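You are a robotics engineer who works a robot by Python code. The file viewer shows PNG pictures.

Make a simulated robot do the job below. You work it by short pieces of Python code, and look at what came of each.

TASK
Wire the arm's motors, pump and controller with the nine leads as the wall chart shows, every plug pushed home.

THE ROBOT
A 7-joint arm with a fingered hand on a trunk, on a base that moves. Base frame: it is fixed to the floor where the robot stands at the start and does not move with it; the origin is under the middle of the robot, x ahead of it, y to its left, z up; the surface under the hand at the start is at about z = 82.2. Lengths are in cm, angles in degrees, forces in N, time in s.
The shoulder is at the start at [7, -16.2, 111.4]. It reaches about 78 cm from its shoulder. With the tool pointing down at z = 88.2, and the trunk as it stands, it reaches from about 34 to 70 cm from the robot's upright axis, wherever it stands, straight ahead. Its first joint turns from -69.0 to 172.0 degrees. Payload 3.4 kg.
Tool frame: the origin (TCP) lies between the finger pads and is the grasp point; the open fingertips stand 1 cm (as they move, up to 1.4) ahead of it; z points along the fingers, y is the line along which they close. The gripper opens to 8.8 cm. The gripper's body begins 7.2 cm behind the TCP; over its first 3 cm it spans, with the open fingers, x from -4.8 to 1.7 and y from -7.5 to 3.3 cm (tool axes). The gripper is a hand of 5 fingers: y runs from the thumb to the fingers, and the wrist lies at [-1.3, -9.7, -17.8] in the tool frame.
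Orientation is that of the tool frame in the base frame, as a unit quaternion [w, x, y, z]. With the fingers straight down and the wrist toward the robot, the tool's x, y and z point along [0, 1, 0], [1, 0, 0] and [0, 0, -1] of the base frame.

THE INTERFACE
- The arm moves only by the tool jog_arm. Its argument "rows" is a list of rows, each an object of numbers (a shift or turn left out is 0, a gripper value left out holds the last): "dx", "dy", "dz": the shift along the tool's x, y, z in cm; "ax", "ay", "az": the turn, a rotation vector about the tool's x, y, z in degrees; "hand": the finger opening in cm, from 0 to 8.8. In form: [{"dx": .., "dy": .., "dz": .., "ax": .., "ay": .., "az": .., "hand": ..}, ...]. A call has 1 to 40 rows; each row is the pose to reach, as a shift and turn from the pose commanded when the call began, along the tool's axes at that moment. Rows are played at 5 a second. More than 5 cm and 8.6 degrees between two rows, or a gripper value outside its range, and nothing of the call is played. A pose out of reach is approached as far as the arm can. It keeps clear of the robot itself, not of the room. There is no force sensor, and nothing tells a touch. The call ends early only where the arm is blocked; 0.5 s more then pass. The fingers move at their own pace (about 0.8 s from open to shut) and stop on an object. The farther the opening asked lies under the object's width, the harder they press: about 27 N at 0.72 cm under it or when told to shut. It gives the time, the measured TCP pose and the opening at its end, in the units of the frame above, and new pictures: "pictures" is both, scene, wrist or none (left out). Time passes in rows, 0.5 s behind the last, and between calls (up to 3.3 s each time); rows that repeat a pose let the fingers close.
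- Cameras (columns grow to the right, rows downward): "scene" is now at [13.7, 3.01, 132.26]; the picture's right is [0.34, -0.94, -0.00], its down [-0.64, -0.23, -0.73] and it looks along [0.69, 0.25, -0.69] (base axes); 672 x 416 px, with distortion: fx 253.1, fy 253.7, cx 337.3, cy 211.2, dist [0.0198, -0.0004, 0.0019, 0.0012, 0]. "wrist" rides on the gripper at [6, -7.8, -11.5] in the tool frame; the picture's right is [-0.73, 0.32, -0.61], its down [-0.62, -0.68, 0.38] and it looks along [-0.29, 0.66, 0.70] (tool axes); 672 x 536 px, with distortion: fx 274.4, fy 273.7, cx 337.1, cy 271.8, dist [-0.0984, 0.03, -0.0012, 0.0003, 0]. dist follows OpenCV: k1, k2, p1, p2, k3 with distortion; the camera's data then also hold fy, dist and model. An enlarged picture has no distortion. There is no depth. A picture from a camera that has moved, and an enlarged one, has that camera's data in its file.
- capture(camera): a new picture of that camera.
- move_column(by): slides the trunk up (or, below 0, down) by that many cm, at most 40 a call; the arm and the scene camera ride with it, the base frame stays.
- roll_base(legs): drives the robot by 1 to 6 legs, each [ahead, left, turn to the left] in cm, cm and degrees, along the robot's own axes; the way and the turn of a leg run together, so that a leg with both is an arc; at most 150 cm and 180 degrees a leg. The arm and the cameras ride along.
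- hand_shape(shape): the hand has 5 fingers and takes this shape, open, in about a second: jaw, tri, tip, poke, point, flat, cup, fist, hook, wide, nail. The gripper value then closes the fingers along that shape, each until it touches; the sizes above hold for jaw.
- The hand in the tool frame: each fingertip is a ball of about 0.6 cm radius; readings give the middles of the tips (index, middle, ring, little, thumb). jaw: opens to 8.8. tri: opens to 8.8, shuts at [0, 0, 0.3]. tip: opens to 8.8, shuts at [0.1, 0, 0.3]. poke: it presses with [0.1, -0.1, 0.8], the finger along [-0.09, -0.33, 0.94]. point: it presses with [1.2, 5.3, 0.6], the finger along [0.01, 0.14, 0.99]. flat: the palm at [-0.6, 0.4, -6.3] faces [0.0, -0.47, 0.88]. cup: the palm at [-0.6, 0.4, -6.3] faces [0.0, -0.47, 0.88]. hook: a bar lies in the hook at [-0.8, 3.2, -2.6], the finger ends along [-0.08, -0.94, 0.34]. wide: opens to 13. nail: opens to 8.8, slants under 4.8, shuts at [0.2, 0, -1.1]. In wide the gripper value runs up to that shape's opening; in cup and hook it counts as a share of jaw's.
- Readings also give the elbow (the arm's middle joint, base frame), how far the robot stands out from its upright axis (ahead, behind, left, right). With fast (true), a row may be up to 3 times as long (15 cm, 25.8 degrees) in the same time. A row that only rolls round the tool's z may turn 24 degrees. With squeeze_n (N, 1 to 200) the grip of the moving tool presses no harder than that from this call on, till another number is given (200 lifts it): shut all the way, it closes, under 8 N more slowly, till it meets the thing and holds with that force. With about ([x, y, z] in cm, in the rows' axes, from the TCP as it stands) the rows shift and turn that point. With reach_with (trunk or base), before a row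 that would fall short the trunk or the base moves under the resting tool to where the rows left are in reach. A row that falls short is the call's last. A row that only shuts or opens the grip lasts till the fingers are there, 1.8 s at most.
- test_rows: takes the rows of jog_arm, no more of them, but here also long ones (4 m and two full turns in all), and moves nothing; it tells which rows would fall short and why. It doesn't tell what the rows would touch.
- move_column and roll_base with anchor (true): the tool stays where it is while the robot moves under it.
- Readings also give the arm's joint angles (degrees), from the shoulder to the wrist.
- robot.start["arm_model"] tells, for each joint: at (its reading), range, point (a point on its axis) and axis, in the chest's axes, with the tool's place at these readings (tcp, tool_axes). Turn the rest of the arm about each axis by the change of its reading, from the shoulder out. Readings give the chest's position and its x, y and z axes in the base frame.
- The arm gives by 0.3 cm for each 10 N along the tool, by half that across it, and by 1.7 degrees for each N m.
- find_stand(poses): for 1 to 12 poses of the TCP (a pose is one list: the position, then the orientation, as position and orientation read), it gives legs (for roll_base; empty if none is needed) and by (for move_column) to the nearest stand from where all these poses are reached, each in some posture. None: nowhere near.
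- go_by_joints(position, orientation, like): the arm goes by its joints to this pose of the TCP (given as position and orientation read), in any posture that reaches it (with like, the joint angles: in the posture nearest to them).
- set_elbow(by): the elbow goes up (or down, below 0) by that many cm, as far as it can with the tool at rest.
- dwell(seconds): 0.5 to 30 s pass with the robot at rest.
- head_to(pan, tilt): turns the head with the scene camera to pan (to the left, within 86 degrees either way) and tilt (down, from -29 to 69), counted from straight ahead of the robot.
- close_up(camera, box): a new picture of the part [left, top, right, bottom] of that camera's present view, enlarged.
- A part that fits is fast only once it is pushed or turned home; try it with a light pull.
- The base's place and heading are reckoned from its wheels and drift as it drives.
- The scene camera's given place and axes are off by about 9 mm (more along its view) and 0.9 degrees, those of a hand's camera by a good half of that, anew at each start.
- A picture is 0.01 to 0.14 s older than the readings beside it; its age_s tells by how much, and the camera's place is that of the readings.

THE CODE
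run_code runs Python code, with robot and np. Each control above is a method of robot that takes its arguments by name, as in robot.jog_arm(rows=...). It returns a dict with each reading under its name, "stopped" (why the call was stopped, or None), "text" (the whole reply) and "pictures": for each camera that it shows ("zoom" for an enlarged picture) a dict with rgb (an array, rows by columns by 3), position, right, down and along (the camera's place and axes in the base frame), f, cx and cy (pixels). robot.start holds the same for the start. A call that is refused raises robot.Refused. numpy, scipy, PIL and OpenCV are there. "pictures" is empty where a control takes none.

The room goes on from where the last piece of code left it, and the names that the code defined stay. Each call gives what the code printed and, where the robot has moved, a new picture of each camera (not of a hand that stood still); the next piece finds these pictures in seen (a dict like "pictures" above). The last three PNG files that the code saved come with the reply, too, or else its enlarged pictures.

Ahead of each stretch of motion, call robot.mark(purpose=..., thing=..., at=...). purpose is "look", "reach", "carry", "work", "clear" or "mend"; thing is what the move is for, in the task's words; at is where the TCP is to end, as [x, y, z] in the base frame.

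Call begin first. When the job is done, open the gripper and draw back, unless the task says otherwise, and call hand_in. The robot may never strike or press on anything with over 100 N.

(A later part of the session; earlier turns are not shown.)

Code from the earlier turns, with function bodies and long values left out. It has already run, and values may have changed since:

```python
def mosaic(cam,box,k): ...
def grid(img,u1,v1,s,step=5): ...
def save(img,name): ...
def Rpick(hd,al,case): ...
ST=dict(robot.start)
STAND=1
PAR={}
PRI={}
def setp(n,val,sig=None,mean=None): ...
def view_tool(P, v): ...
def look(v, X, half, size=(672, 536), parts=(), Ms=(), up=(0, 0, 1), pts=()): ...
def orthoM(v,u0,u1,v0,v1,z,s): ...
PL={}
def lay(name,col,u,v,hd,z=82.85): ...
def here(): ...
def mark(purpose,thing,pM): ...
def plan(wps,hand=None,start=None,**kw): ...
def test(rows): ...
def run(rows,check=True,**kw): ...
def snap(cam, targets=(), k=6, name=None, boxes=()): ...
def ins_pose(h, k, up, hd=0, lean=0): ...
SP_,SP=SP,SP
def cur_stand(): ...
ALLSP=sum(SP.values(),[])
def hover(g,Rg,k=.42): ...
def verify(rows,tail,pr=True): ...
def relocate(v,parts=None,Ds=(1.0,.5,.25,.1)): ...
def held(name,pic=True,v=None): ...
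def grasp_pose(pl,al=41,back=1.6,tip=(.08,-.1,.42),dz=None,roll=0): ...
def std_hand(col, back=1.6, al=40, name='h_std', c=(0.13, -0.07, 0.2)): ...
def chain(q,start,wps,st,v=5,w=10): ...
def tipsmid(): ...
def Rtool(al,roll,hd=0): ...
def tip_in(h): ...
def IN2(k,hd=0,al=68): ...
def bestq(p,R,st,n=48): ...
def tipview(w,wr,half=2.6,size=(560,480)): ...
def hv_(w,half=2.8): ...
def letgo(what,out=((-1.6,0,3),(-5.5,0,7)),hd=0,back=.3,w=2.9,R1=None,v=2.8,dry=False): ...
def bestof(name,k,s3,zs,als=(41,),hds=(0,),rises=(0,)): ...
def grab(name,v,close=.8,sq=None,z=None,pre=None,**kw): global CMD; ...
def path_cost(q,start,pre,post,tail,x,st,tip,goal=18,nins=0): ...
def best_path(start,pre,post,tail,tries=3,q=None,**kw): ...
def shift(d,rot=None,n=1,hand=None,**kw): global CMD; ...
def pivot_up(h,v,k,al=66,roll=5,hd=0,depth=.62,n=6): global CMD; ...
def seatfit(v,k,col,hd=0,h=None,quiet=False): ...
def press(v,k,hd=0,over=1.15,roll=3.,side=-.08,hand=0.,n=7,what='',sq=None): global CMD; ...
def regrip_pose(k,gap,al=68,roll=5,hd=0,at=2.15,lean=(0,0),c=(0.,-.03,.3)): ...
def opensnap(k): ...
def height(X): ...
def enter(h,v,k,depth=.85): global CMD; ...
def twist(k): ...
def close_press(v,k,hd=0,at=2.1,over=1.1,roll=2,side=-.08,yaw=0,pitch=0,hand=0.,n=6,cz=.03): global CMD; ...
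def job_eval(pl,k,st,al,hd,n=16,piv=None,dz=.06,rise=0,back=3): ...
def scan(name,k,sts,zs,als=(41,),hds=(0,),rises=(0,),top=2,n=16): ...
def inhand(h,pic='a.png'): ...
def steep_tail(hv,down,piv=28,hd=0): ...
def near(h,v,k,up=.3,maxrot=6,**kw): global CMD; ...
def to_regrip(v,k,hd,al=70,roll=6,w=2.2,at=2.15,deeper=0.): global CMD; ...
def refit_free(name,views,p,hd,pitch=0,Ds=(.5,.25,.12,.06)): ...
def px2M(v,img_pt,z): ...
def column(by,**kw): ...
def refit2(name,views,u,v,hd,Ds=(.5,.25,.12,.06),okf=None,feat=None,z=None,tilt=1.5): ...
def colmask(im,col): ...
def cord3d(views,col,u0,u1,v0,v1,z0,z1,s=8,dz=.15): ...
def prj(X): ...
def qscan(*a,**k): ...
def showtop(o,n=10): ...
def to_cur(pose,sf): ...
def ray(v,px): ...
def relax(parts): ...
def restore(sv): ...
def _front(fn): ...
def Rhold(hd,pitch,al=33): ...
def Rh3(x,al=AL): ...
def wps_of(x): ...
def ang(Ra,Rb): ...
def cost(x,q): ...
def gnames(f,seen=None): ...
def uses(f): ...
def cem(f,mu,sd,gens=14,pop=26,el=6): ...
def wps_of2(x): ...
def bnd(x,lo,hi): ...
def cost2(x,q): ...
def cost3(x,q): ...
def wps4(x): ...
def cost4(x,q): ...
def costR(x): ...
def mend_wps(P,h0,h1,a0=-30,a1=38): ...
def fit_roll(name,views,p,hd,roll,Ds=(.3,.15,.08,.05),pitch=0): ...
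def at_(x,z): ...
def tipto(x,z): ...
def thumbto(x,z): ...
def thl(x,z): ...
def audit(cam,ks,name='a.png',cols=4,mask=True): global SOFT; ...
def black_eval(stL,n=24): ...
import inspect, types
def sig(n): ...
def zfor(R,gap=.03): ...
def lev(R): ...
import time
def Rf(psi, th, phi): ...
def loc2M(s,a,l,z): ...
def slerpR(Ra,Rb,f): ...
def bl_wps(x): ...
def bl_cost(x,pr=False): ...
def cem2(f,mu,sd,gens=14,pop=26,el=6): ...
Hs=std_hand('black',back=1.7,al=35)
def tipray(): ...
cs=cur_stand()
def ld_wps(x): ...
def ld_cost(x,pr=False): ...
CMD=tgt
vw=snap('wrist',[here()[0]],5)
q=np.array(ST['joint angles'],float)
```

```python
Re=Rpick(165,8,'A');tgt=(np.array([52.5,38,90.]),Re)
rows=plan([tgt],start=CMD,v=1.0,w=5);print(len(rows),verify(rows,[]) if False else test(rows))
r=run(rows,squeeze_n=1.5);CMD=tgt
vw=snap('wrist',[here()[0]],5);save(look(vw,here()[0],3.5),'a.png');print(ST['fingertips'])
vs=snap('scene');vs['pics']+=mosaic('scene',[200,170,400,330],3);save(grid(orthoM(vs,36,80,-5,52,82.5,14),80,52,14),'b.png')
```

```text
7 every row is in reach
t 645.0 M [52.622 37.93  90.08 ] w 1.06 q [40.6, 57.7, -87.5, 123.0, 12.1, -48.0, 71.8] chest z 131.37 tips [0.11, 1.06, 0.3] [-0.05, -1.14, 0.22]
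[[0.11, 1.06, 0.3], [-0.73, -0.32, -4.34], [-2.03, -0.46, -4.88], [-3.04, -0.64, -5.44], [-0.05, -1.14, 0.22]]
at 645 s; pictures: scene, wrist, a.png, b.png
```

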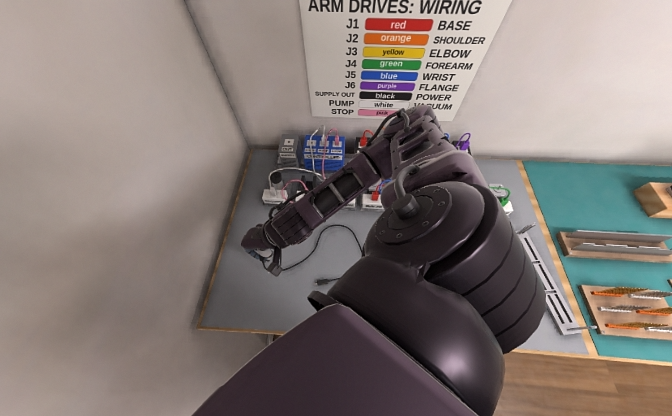

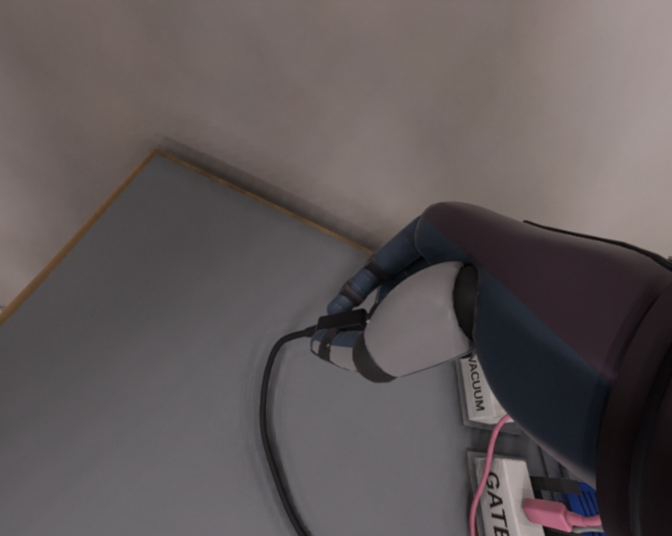

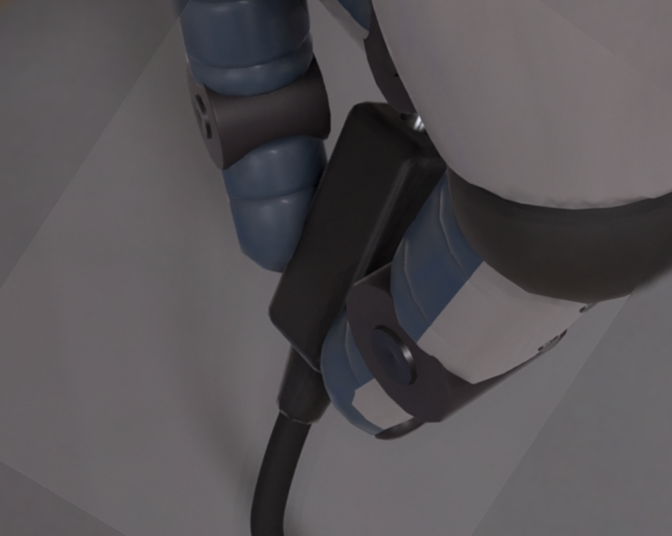

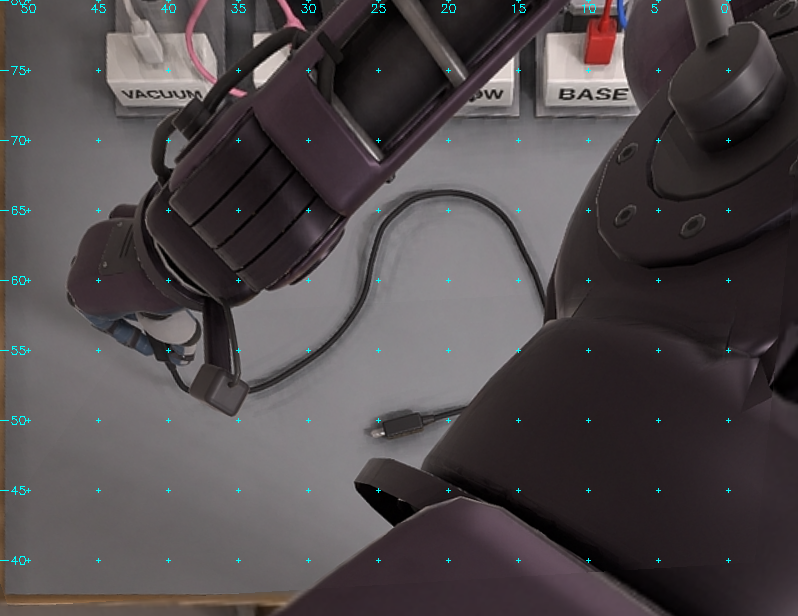

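```python
def hang_fit(v,al0,back=1.95,Ds=(.3,.15,.08)):
    h=std_hand('black',back=back,al=al0,name='h_bk',c=(.05,-.04,.25))
    return h
ims=[]
for al in (-125,-110,-95,-80):
    h=hang_fit(vw,al);ims.append(look(vw,here()[0]+[0,0,.5],2.8,size=(420,420),parts=h.parts))
save(np.vstack([np.hstack(ims[:2]),np.hstack(ims[2:])]),'a.png')
```

```text
at 645 s; pictures: a.png
```

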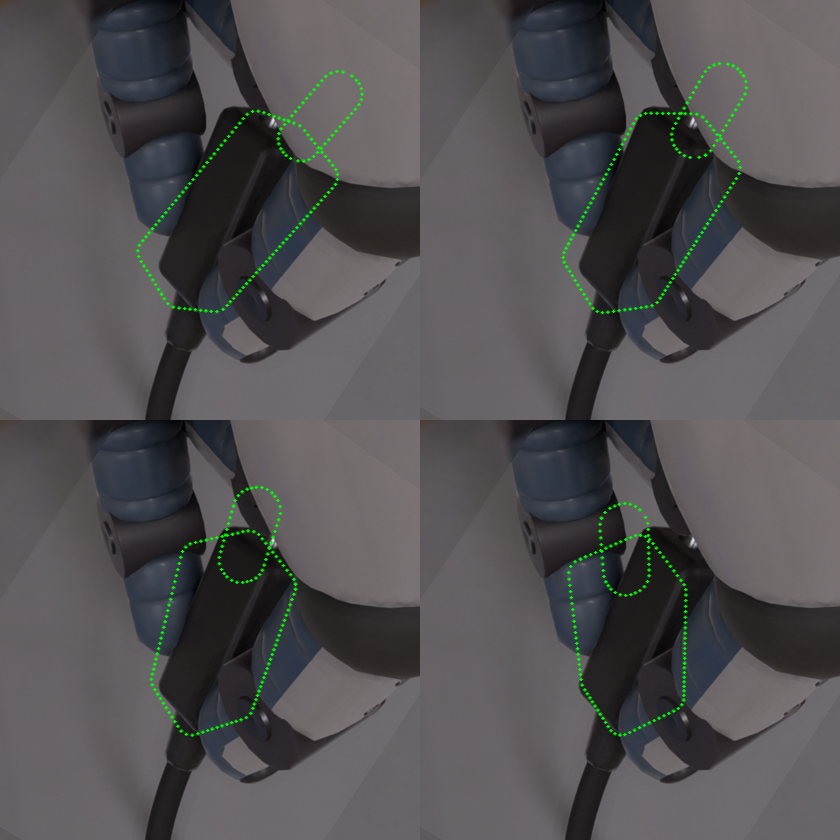

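```python
q=np.array(ST['joint angles'],float)
Re=Rpick(160,10,'A');tgt=(np.array([46.5,40,88.3]),Re)
Q,qq,ix,ps=chain(q,CMD,[tgt,(np.array([45,40.5,83.3]),Rpick(160,33,'A'))],cs,v=2,w=5);print(qq.round(),Q[ix].round())
rows=plan([tgt],start=CMD,v=.9,w=5);print(len(rows),test(rows))
r=run(rows);CMD=tgt
vw=snap('wrist',[here()[0]],5);print(ST['fingertips'])
ims=[]
for al in (-110,-95,-80,-65):
    h=hang_fit(vw,al);ims.append(look(vw,here()[0]+[0,0,.5],2.8,size=(420,420),parts=h.parts))
save(np.vstack([np.hstack(ims[:2]),np.hstack(ims[2:])]),'a.png')
vs=snap('scene');vs['pics']+=mosaic('scene',[200,170,400,330],3);save(grid(orthoM(vs,36,80,-5,52,82.5,14),80,52,14),'b.png')
```

```text
[21. 21. 21. 21. 22. 25. 28. 31. 36. 35.] [[ 34.  46. -86. 122.   4. -59.  80.]
 [ 26.  47. -82. 104.   2. -22.  90.]]
10 every row is in reach
t 647.1 M [46.753 39.866 88.53 ] w 1.1 q [35.0, 46.7, -86.7, 122.9, 3.7, -59.6, 80.1] chest z 131.3 tips [0.11, 1.06, 0.3] [-0.05, -1.14, 0.22]
[[0.11, 1.06, 0.3], [-0.73, -0.32, -4.34], [-2.03, -0.46, -4.88], [-3.04, -0.64, -5.44], [-0.05, -1.14, 0.22]]
at 647 s; pictures: scene, wrist, a.png, b.png
```

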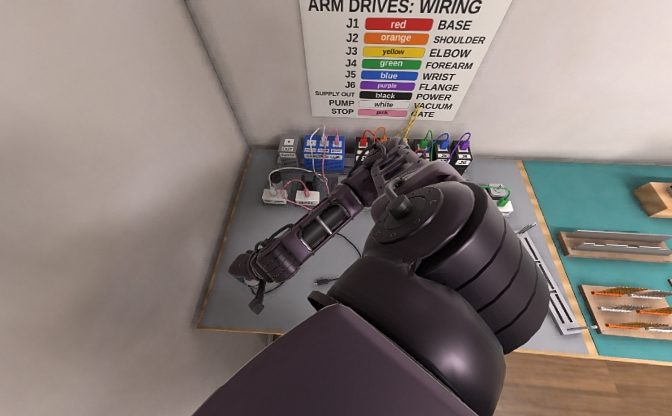

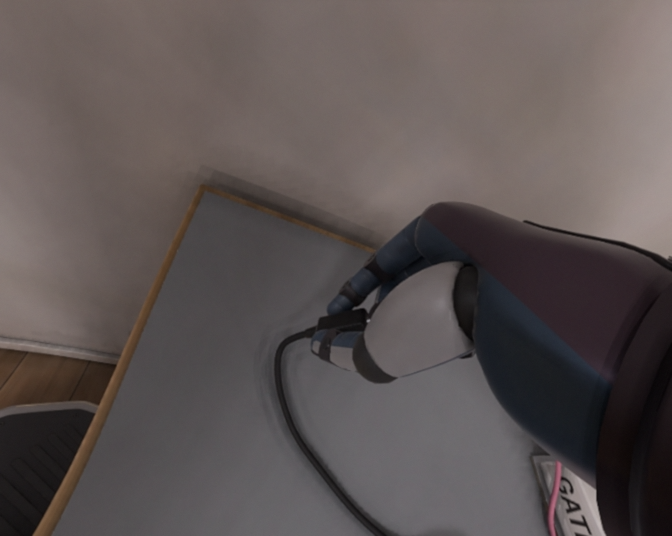

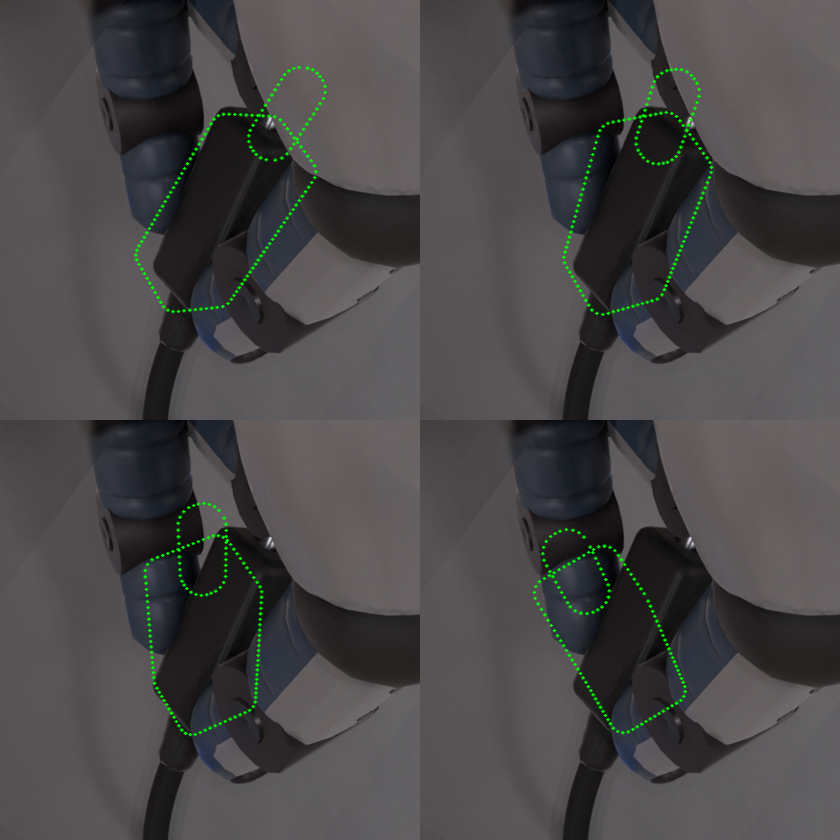

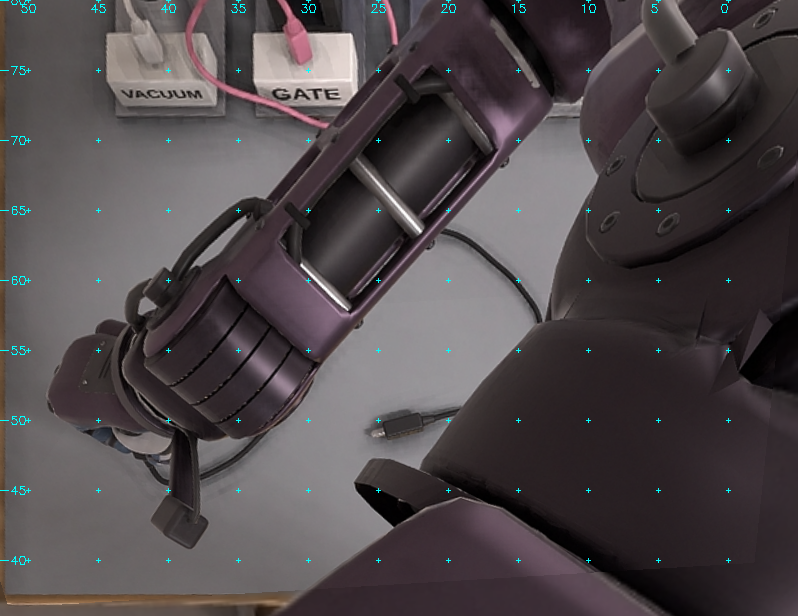

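```python
tgt=(np.array([47,39.5,84.9]),Rpick(162,14,'A'))
rows=plan([tgt],start=CMD,v=.9,w=5);r=run(rows);CMD=tgt
vw=snap('wrist',[here()[0]],5);save(look(vw,here()[0],4.5),'a.png');print(ST['fingertips'])
```

```text
t 648.6 M [47.138 39.428 84.96 ] w 0.95 q [33.4, 47.8, -88.4, 114.8, 1.8, -46.2, 82.2] chest z 131.35 tips [0.11, 1.06, 0.3] [0.0, -0.99, 0.2]
[[0.11, 1.06, 0.3], [-0.73, -0.32, -4.34], [-2.03, -0.46, -4.88], [-3.04, -0.64, -5.44], [0.0, -0.99, 0.2]]
at 649 s; pictures: scene, wrist, a.png
```

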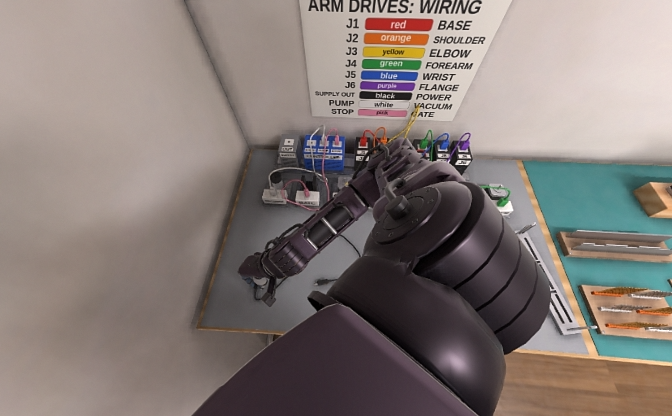

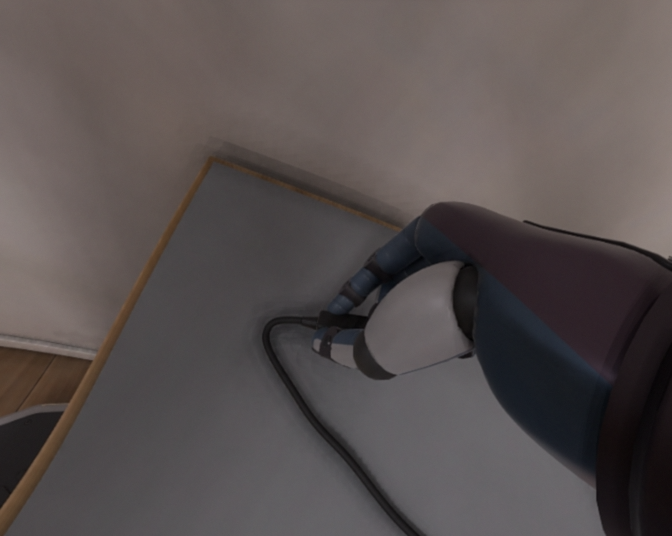

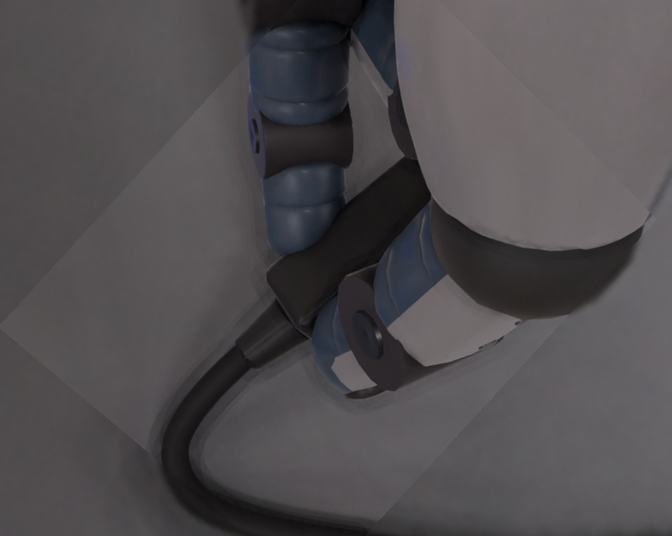

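```python
tgt=(np.array([47.1,39.4,84.0]),Rpick(162,16,'A'))
rows=plan([tgt],start=CMD,v=.8,w=5);rows.append(dict(rows[-1],hand=3.2));r=run(rows,squeeze_n=200);CMD=tgt
mark('clear','black lead',[47.5,37,90])
up_=(np.array([47.6,37.5,89.5]),Rpick(155,22,'A'))
rows=plan([(tgt[0]+[0,0,2.6],tgt[1]),up_],start=CMD,v=2.2,w=6);r=run(rows);CMD=up_
vw=snap('wrist');save(grid(orthoM(vw,36,70,10,52,82.8,18),70,52,18),'a.png')
```

```text
t 650.8 M [47.261 39.285 84.18 ] w 3.32 q [31.9, 47.9, -87.7, 112.4, 0.9, -41.8, 83.3] chest z 131.35 tips [0.01, 2.23, 0.42] [-0.09, -2.29, 0.29]
t 652.2 M [47.752 37.461 89.63 ] w 3.31 q [29.0, 56.2, -82.2, 125.4, 1.1, -45.8, 90.2] chest z 131.35 tips [0.01, 2.23, 0.42] [-0.09, -2.29, 0.29]
at 652 s; pictures: scene, wrist, a.png
```

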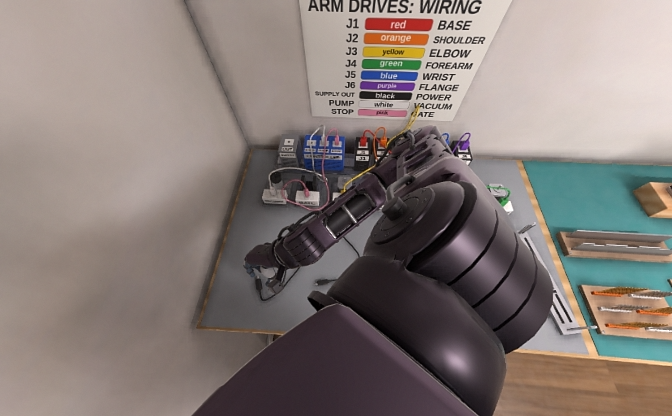

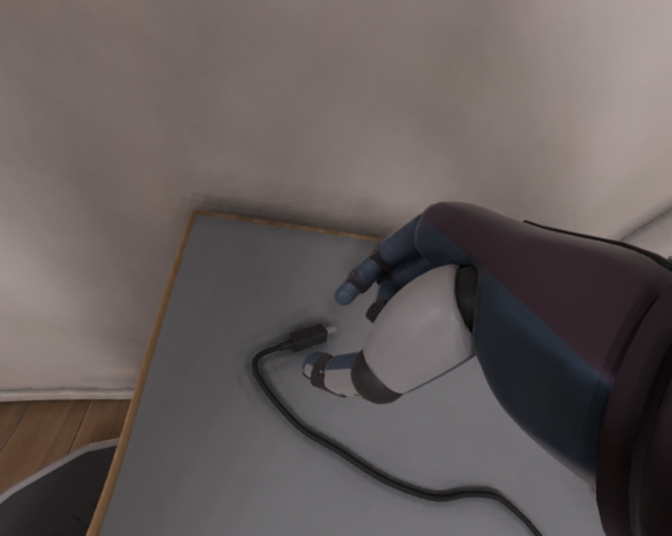

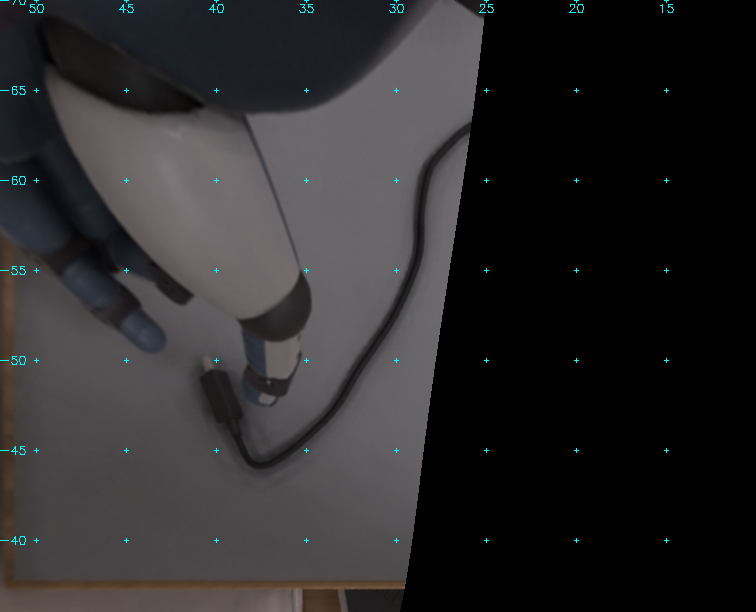

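```python
vs=snap('scene',[[49.7,23,82.8],[48,39,82.8]],6)
b=lay('black2','black',49.3,24.4,108,82.81)
Ms=refit2('black2',[vs],49.3,24.4,108,Ds=(.4,.2,.1),okf='none');b=PL['black2']
save(look(vs,np.array([49.7,23,82.8]),4,parts=b.parts,Ms=Ms),'a.png')
q=np.array(ST['joint angles'],float)
for al in (28,35,42):
    g,Rg=grasp_pose(b,al=al,back=1.7,tip=(.08,-.06,.3));hp=hover(g,Rg,.33)
    Q,qq,ix,ps=chain(q,here(),[hp,(g,Rg)],cs,v=3,w=6);print(al,hp[0],qq.round(),Q[-1].round())
```

```text
black2 at [49.585 24.589 82.807] heading 91.9 pitch 0.2 roll 1.4 n 73 med 1.33 in 0.55 [0.02 0.02 0.03 1.42 1.28 0.93]
Traceback (most recent call last):
  File "code526", line 8, in <module>
    Q,qq,ix,ps=chain(q,here(),[hp,(g,Rg)],cs,v=3,w=6);print(al,hp[0],qq.round(),Q[-1].round())
               ~~~~~^^^^^^^^^^^^^^^^^^^^^^^^^^^^^^^^^
  File "code204", line 4, in chain
    n=max(1,int(np.ceil(seglen(a,b,v,w))));ps+=[interp(a,b,(i+1)/n) for i in range(n)];ix.append(len(ps)-1)
                        ~~~~~~^^^^^^^^^
  File "code16", line 3, in seglen
    def seglen(a,b,v,w): return max(np.linalg.norm(b[0]-a[0])/v,np.degrees(Rot.from_matrix(a[1].T@b[1]).magnitude())/w,1e-6)
                                                                                           ~~~~~~^~~~~
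ValueError: matmul: Input operand 1 does not have enough dimensions (has 0, gufunc core with signature (n?,k),(k,m?)->(n?,m?) requires 1)
at 652 s; pictures: a.png
```

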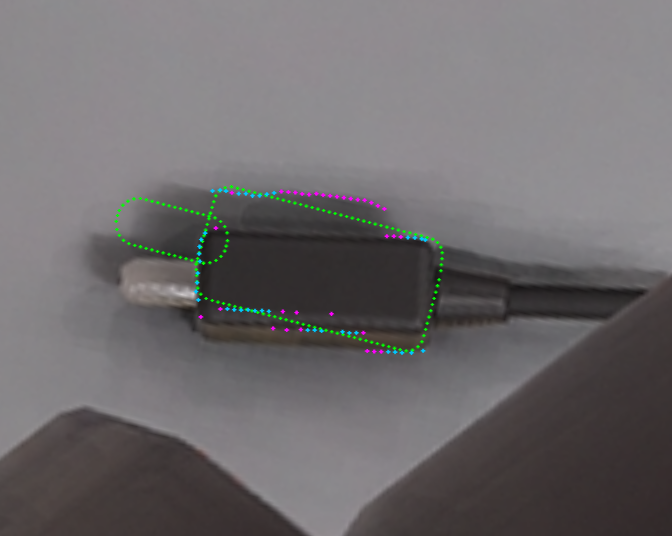

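```python
b=lay('black2','black',49.1,24.55,103.5,82.81)
save(look(vs,np.array([49.7,23,82.8]),4,parts=b.parts),'a.png')
for al in (28,35,42):
    g,Rg=grasp_pose(b,al=al,back=1.7,tip=(.08,-.06,.3));hp=hover(g,Rg,.33)
    Q,qq,ix,ps=chain(q,here(),[(hp,Rg),(g,Rg)],cs,v=3,w=6);print(al,g,hp,qq.round(),Q[-1].round())
```

```text
28 [49.605 22.705 83.067] [47.109 22.072 87.948] [19. 16. 14. 13. 12. 11. 10.  9.  5.  1.  5. 10.] [-10.  56. -73. 121. -44. -71. 149.]
35 [49.611 22.68  83.04 ] [47.237 21.54  87.884] [19. 17. 15. 14. 13. 12. 12. 13. 11.  8. 12. 14.] [-14.  56. -70. 118. -52. -65. 158.]
42 [49.616 22.658 83.009] [47.362 21.019 87.755] [19. 17. 16. 15. 14. 14. 15. 15. 16. 14.  7.  5.  3.] [-18.  56. -67. 113. -62. -61. 169.]
at 652 s; pictures: a.png
```

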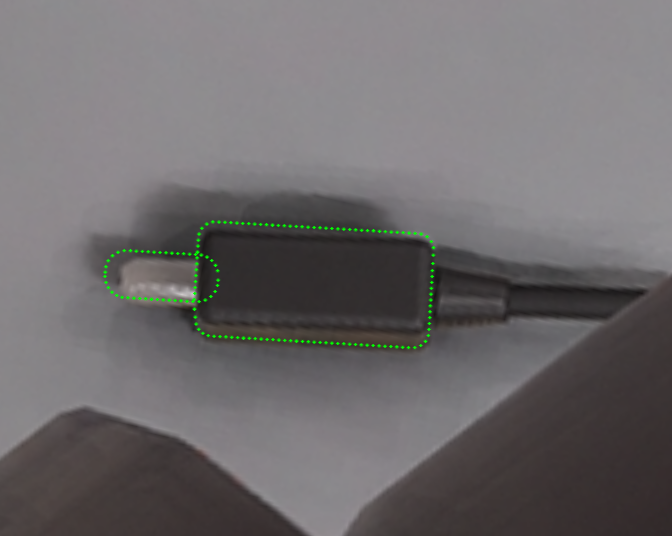

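```python
setp('d_black',[2.79,1.19,1.19,.97,.55,.55],[.02,.02,.02,.05,.02,.02])
b=lay('black2','black',49.05,24.55,104.5,82.81)
def gp(pl,al,dh=0,back=1.7):
    p,R=pl.local();Rt=Rpick(pl.heading()+dh,al,'A');c=p-R[:,0]*back+[0,0,.03];gg=c-Rt@np.array([.08,-.06,.3]);gg[2]=83.17;return gg,Rt
Hs=std_hand('black',back=1.7,al=35)
for dh in (0,6,12):
  for al in (35,40):
    g,Rg=gp(b,al,dh);hp=g+[0,0,3.6]+Rg@np.array([-.3,-.3,0])
    Q,qq,ix,ps=chain(q,here(),[(hp,Rg),(g,Rg)],cs,v=3,w=6)
    Hs=std_hand('black',back=1.7,al=al);hv=ins_pose(Hs,'OUT',1.6,8,lean=1);tail=steep_tail(hv,4.1,30,8)
    wp=[(g+[1,0,4],Rg),(np.array([60,24,98.]),slerpR(Rg,hv[1],.3)),(np.array([76,30,108.]),slerpR(Rg,hv[1],.75)),(hv[0]+[-3,0,12],hv[1]),hv]+list(tail)
    Q2_,q2,i2,_=chain(Q[-1],(g,Rg),wp,cs,v=4,w=8)
    print(dh,al,qq.min().round(),Q[-1].round(),'|',q2[i2].round(),Q2_[i2[4]].round(),round(ang(Rg,hv[1])))
```

```text
0 35 13.0 [-15.  57. -69. 118. -53. -64. 158.] | [14. -2. 12. 39. 50. 49. 44. 31. 19.  1.  3. -0. -3.] [ 23.  62. -43.  81.   9. -17.  -3.] 116
0 40 7.0 [-18.  56. -67. 115. -60. -61. 165.] | [10.  0. 14. 41. 45. 47. 36.  7. 44. 37. 34. 43. 50.] [ 22.  61. -38.  80.  33. -19. -26.] 116
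6 35 15.0 [-14.  59. -69. 117. -54. -58. 157.] | [17. -1. 12. 39. 50. 44. 43. 30. 16. -1.  0. -2. -4.] [ 22.  61. -42.  81.  10. -17.  -6.] 112
6 40 7.0 [-18.  59. -66. 114. -62. -55. 165.] | [10.  1. 15. 41. 45. 47. 36. 18. 46. 37. 34. 48. 44.] [ 20.  59. -34.  80.  35. -20. -31.] 112
12 35 15.0 [-14.  61. -69. 117. -56. -52. 157.] | [18.  0. 13. 39. 50. 45. 43. 29. 12. -4. -3. -5. -5.] [ 21.  60. -39.  81.  13. -17.  -9.] 109
12 40 6.0 [-17.  61. -65. 114. -64. -48. 166.] | [  9.   2.  15.  11. -34. -41. -44. -58. -64. -64. -65. -60. -51.] [-100.  116.   53.   80.  -36.  -20.   79.] 109
at 652 s; pictures: none, as the robot has not moved
```

```python
g,Rg=gp(b,35,4);hp=g+[0,0,3.4]+Rg@np.array([-.3,-.3,0])
mark('reach','black lead plug',g)
rows=plan([(hp,Rg)],start=here(),v=3,w=7,hand=(3.0,.1,.5));print(len(rows),test(rows))
r=run(rows);CMD=(hp,Rg)
va=snap('wrist',[g],5);save(look(va,g,3.5,parts=b.parts),'a.png')
```

```text
9 every row is in reach
t 654.5 M [49.48 22.34 86.48] w 3.01 q [-15.1, 62.2, -70.2, 125.1, -52.6, -63.9, 155.3] chest z 131.4 tips [-0.06, 1.93, 0.33] [-0.06, -2.14, 0.2]
at 654 s; pictures: scene, wrist, a.png
```

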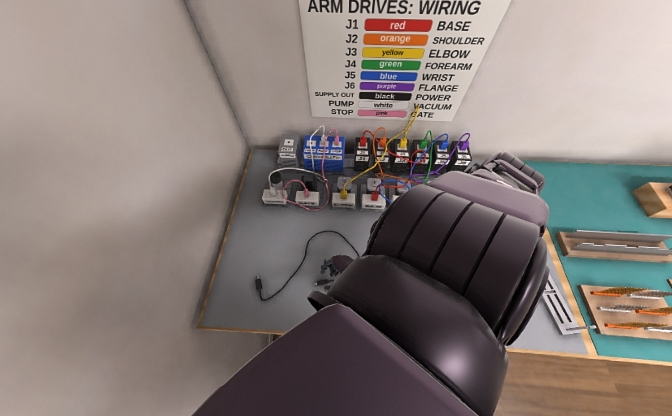

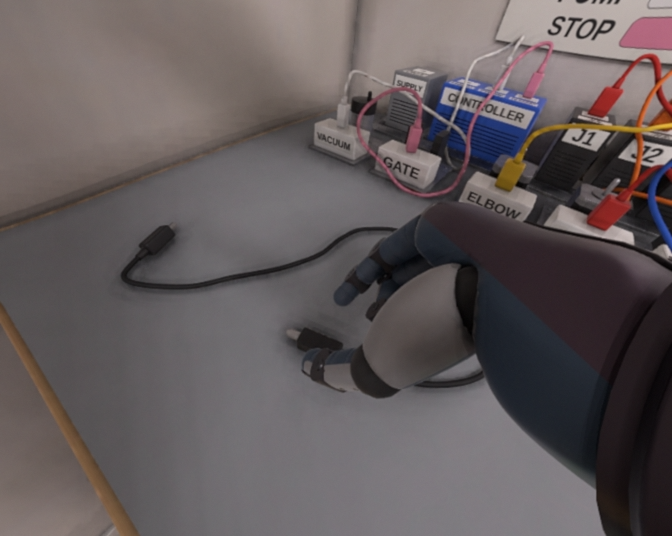

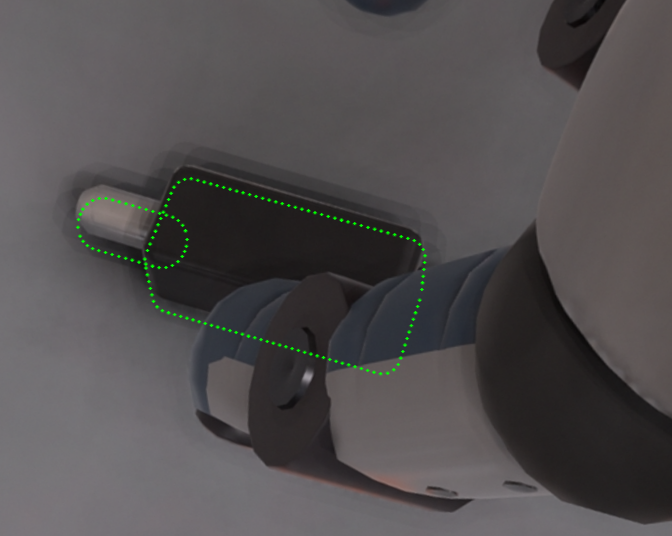

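```python
Ms=refit2('black2',[va],49.2,24.55,104.5,Ds=(.15,.08,.05));b=PL['black2']
save(look(va,g,3.0,parts=b.parts,Ms=Ms),'a.png')
audit('wrist',['VACUUM','GATE','PUMP','STOP','ELBOW'],name='b.png',cols=3)
```

```text
black2 at [49.174 24.642 82.793] heading 104.1 pitch 0.2 roll -1.1 n 58 med 0.25 in 0.91 [0.01 0.01 0.03 1.06 0.98 0.57]
w294_ n 14 med 0.33 in 1.00 vn [-0.048 -0.    -0.072 -0.053  0.081  0.035]
== VACUUM gap 0.091 centred 0.090 off [ 0.06 -0.1 ] lean [-0.3 -1.3] dist 40 elev 20 n 62
w295_ n 13 med 0.48 in 0.92 vn [-0.062 -0.    -0.08  -0.021  0.087  0.017]
GATE fail IndexError('list index out of range')
w296_ n 29 med 0.09 in 0.90 vn [-0.009  0.007 -0.056 -0.008  0.096  0.01 ]
== PUMP gap 0.453 centred 0.452 off [-0.03  0.2 ] lean [-5.3 -0.6] dist 48 elev 10 n 49
w297_ n 17 med 0.09 in 0.94 vn [-0.012  0.029 -0.056 -0.002  0.1    0.051]
STOP fail IndexError('list index out of range')
w298_ n 5 med 0.57 in 0.80 vn [-0.024 -0.078 -0.074  0.002  0.094 -0.09 ]
== ELBOW gap 0.111 centred 0.112 off [0.   0.02] lean [-0.6 -1.8] dist 34 elev 24 n 4
at 654 s; pictures: a.png, b.png
```

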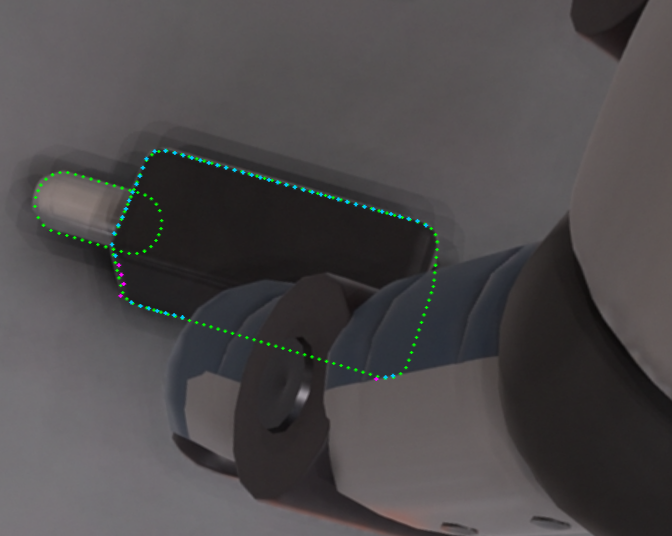

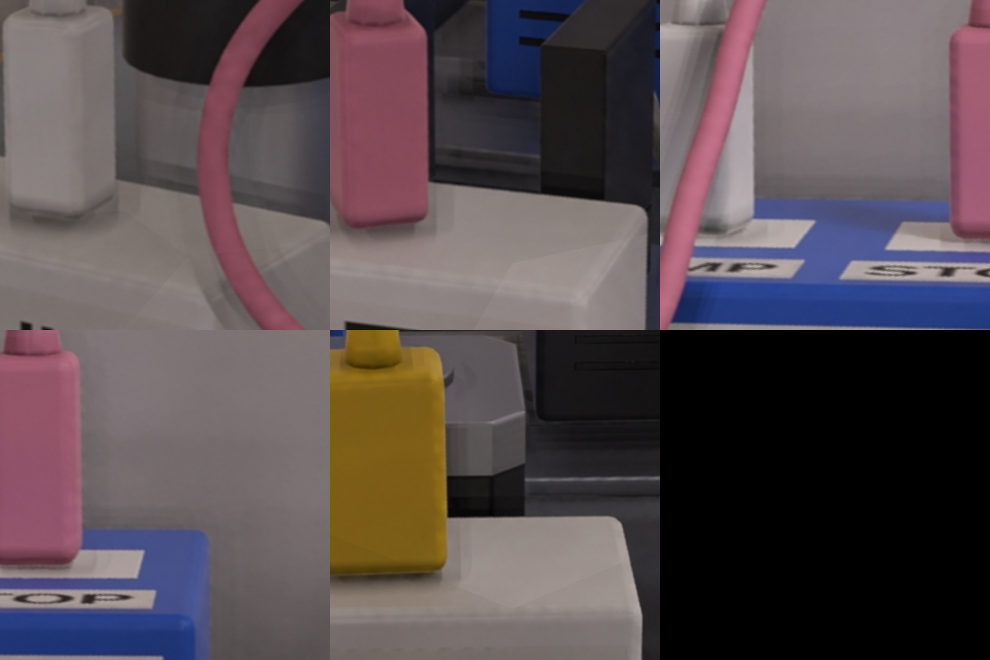

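```python
g,Rg=gp(b,35,2);s=view_tool(PAR,va);print(g,s[0])
rows=plan([(g+[0,0,1.4],Rg),(g,Rg)],start=s,v=1.4,blend=.5);rows[1]['hand']=2.7
rows.append(dict(rows[-1]));rows.append(dict(rows[-1],hand=.5));run(rows,squeeze_n=17);CMD=(g,Rg)
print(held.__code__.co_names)
H,vh=held('black2')
```

```text
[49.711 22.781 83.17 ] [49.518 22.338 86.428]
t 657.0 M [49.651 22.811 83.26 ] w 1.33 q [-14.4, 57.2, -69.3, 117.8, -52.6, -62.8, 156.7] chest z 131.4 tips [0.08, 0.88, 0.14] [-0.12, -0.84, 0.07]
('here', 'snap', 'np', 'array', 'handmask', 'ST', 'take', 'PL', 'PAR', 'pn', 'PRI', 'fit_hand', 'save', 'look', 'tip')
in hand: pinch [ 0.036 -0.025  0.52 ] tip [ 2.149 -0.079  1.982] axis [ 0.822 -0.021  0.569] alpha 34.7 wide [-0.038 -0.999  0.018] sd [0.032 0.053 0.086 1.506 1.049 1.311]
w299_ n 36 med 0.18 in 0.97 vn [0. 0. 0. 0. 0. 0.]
at 657 s; pictures: scene, wrist, a.png
```

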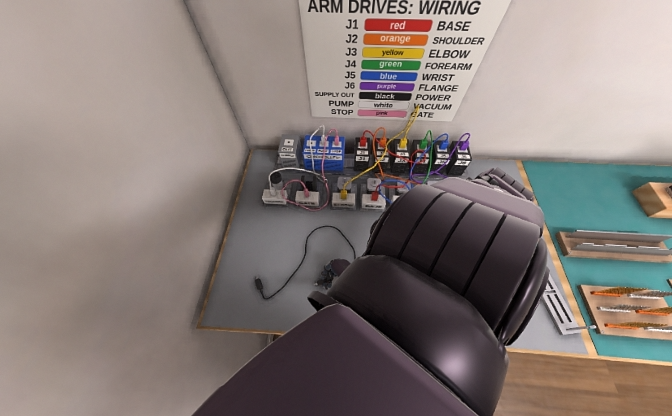

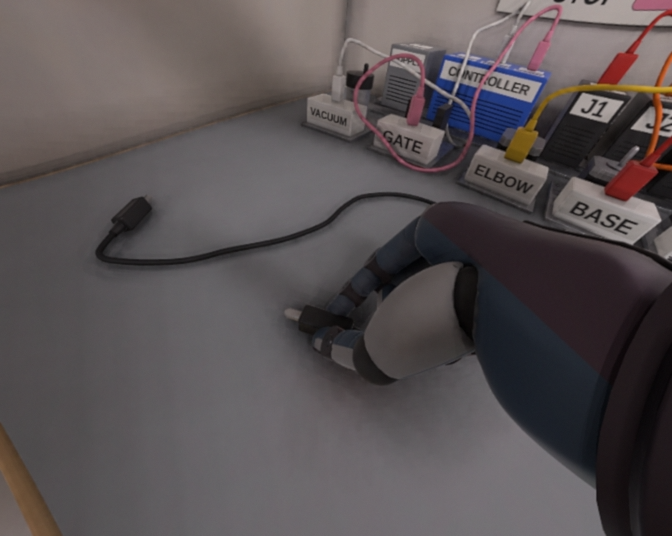

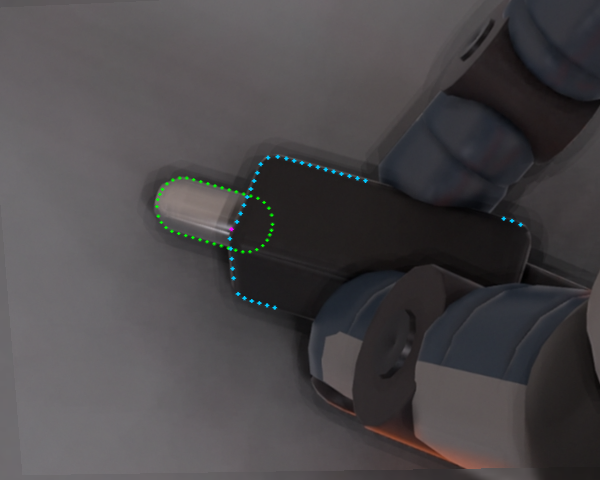

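```python
k='OUT';HD=8
hv=ins_pose(H,k,1.6,HD,lean=1);tail=steep_tail(hv,4.1,30,HD);s=here()
lift=(s[0]+[1.5,0,3.5],s[1]);pre=(hv[0]+[-3,0,11],hv[1]);pre2=(hv[0]+[-.5,0,3],hv[1])
t=time.time();bp=best_path(s,[lift],[pre,pre2,hv],tail,tip=tip_in(H),nins=3,tries=3);print(time.time()-t)
rows=plan(bp[4],v=3.2,w=7);print(len(rows));verify(rows,tail)
```

```text
23.2 4 3.3 [ 32.  65. -59.  83. -12. -20.  26.] [[51.0, 23.0, 87.0], [65.0, 30.0, 96.0], [75.0, 33.0, 101.0], [86.0, 35.0, 107.0], [89.0, 35.0, 99.0], [89.0, 35.0, 96.0]]
22.1 4 4.0 [ 32.  65. -60.  83. -12. -20.  27.] [[51.0, 23.0, 87.0], [63.0, 29.0, 92.0], [75.0, 32.0, 101.0], [86.0, 35.0, 107.0], [89.0, 35.0, 99.0], [89.0, 35.0, 96.0]]
22.9 4 3.5 [ 32.  65. -60.  83. -12. -20.  27.] [[51.0, 23.0, 87.0], [62.0, 28.0, 96.0], [75.0, 33.0, 100.0], [86.0, 35.0, 107.0], [89.0, 35.0, 99.0], [89.0, 35.0, 96.0]]
70.5424747467041
23
   [-14.  59. -69. 120. -51. -63. 156.]
   [ -9.  67. -68. 127. -47. -64. 141.]
   [ -2.  71. -68. 127. -45. -60. 123.]
   [  7.  75. -67. 126. -40. -55. 104.]
   [ 17.  80. -65. 126. -28. -49.  79.]
   [ 30.  81. -62. 118. -10. -40.  49.]
   [ 42.  76. -65. 101.   5. -30.  16.]
   [ 33.  66. -60.  84. -10. -21.  26.]
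   [  68.   64. -110.   67.   21.    6.   29.]
end [ 32.  65. -60.  83. -12. -20.  26.] margin 4.0 max step 7.0
every row is in reach
at 657 s; pictures: scene, wrist
```

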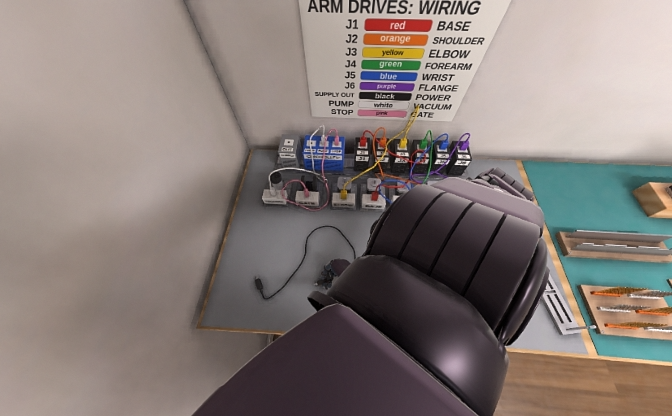

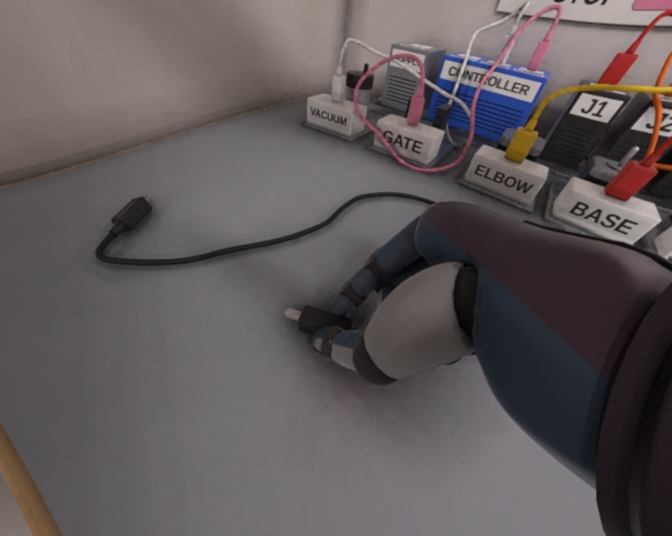

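```python
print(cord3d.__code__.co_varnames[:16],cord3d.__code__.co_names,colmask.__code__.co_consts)
vw1=snap('wrist',[[80,30,90],[88,25,95]],3);vs1=snap('scene');vs1['pics']+=mosaic('scene',[250,115,380,220],5)
save(look(vw1,np.array([82,28,90.]),14,size=(900,700)),'a.png');save(look(vs1,np.array([82,28,90.]),14,size=(900,700)),'b.png')
```

```text
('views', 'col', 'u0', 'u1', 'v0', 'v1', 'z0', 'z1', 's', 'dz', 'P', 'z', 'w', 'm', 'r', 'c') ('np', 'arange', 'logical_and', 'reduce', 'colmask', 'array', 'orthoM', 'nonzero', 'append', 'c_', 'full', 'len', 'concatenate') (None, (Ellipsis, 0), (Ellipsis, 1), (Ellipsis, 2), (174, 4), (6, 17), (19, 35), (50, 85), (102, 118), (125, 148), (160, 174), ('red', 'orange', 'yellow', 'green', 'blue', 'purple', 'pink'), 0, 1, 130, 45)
at 657 s; pictures: a.png, b.png
```

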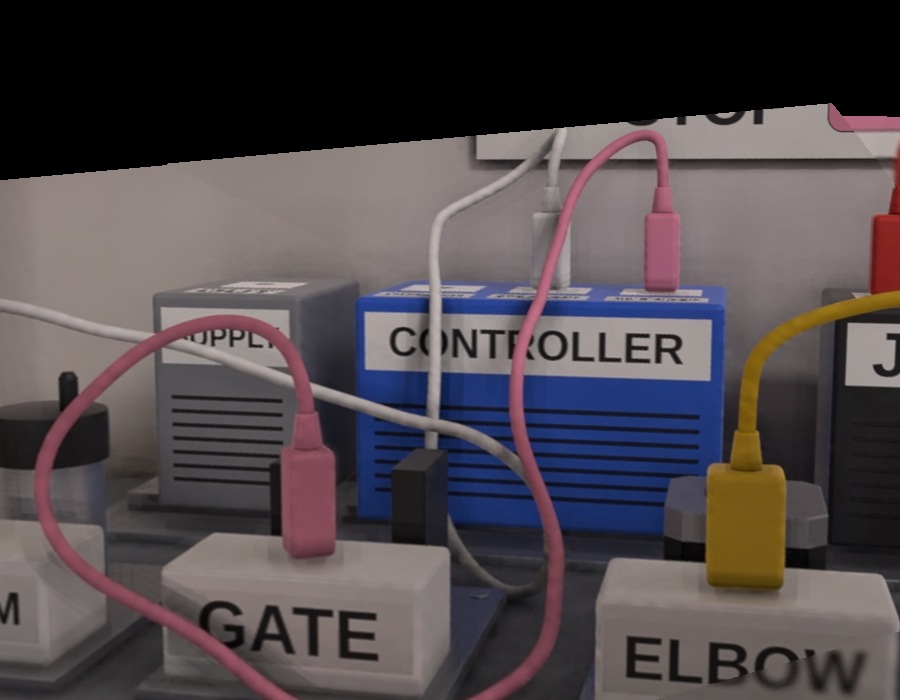

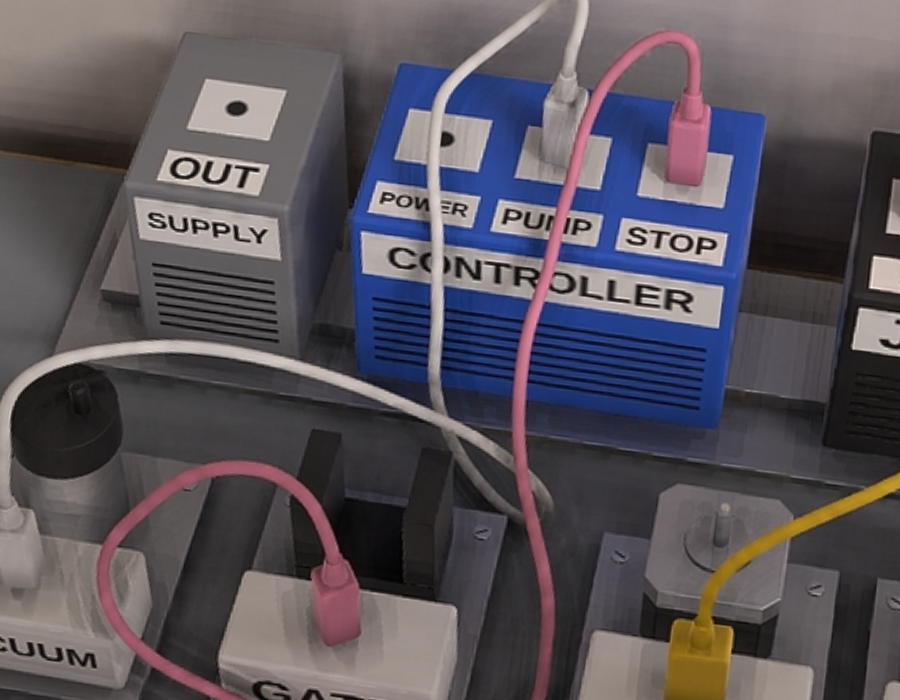

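```python
def lookray(v,X,half,size,px):
    o,_=ray(v,(336,208));z=X-o;D=np.linalg.norm(z);z/=D;x=np.cross(z,[0,0,1.]);x/=np.linalg.norm(x);y=np.cross(z,x)
    px=np.atleast_2d(np.array(px,float));s_=half/(size[1]/2)
    d=z*D+((px[:,0]-size[0]/2)*s_)[:,None]*x+((px[:,1]-size[1]/2)*s_)[:,None]*y
    return o,d/np.linalg.norm(d,axis=1)[:,None]
def dens(P,n=12):
    P=np.array(P,float);return np.concatenate([np.linspace(a,b,n,endpoint=False) for a,b in zip(P[:-1],P[1:])]+[P[-1:]])
def tri_curve(v1,P1,v2,P2,X,half,size):
    o1,d1=lookray(v1,X,half,size,P1);o2,d2=lookray(v2,X,half,size,dens(P2));out=[]
    for a in d1:
        n=np.cross(a,d2);nn=np.linalg.norm(n,axis=1);dist=abs((o2-o1)@n.T)/nn;j=dist.argmin()
        t=np.cross(o2-o1,d2[j])@n[j]/nn[j]**2;out.append(np.r_[o1+a*t,dist[j]])
    return np.array(out)
X_=np.array([82,28,90.])
for sc in (1,900/700):
    o,d=lookray(vs1,X_,14/sc,(900,700),[(236,108),(446,139)]);print([(o+dd*(91.23-o[2])/dd[2]).round(2) for dd in d])
```

```text
[array([92.83, 39.57, 91.23]), array([92.62, 30.19, 91.23])]
[array([89.97, 36.73, 91.23]), array([89.84, 29.62, 91.23])]
at 657 s; pictures: none, as the robot has not moved
```

```python
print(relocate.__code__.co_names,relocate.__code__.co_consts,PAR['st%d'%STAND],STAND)
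vs1=snap('scene');vs1['pics']+=mosaic('scene',[250,115,440,220],5)
print(type(SP),len(SP),type(ALLSP))
parts=[p for k_ in ('OUT','POWER','PUMP','STOP','J1','GATE','VACUUM','ELBOW','BASE') for p in SP[k_]] if isinstance(SP,dict) else ALLSP
save(look(vs1,np.array([82,24,88.]),20,size=(1100,800),parts=parts),'a.png')
```

```text
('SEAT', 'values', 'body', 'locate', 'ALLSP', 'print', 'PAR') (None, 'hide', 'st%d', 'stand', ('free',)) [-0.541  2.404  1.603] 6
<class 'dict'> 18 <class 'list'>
at 657 s; pictures: a.png
```

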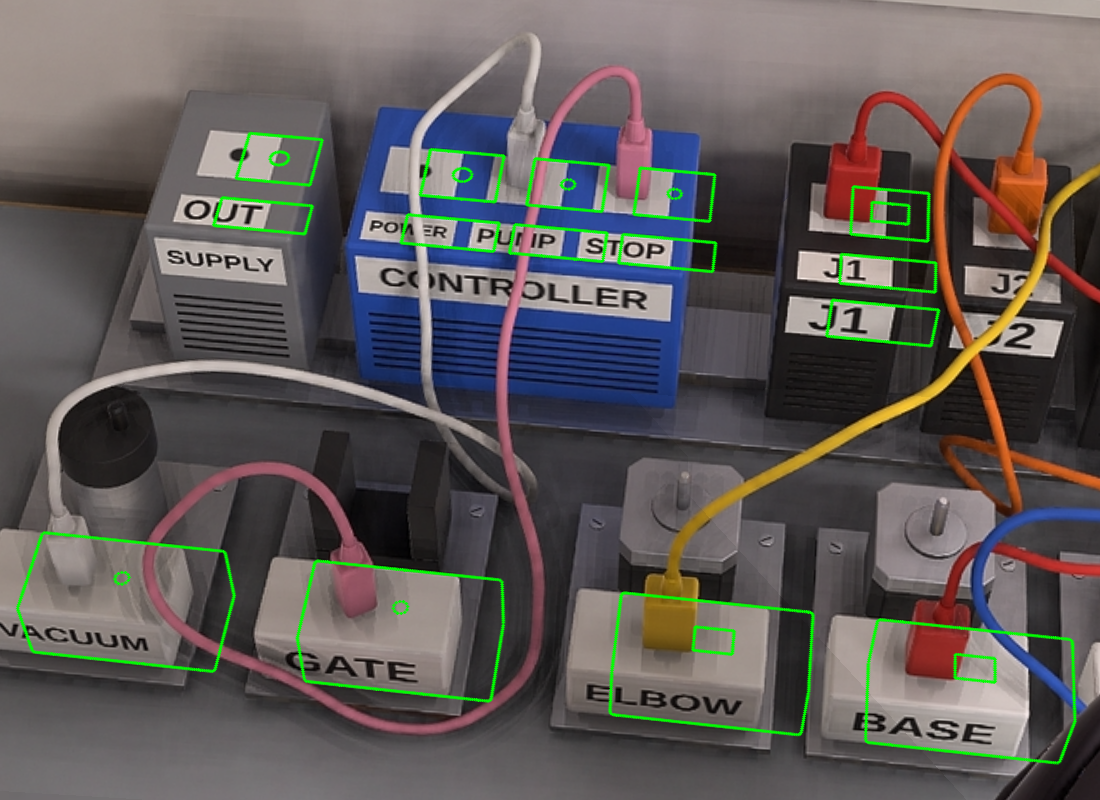

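```python
PAR['st6']=PAR['st6']+np.array([0,-1.4,0]);PRI['st6']=(PAR['st6'].copy(),PRI['st6'][1])
vs1=snap('scene');vs1['pics']+=mosaic('scene',[250,115,440,220],5)
relocate(vs1,Ds=(.5,.25,.12,.08));print(cur_stand(),here()[0])
save(look(vs1,np.array([82,24,88.]),20,size=(1100,800),parts=parts),'a.png')
vw1=snap('wrist',[[80,30,90],[88,25,95]],3);save(look(vw1,np.array([82,28,90.]),14,size=(900,700),parts=parts),'b.png')
```

```text
s303_ n 769 med 0.09 in 0.94 vn [-0.    -0.    -0.022  0.026 -0.012  0.001]
stand [-0.547  0.847  1.611]
(np.float64(22.272716997298946), np.float64(12.614511061802832), np.float64(55.18860056213366), np.float64(131.4)) [49.647 21.247 83.26 ]
at 657 s; pictures: a.png, b.png
```

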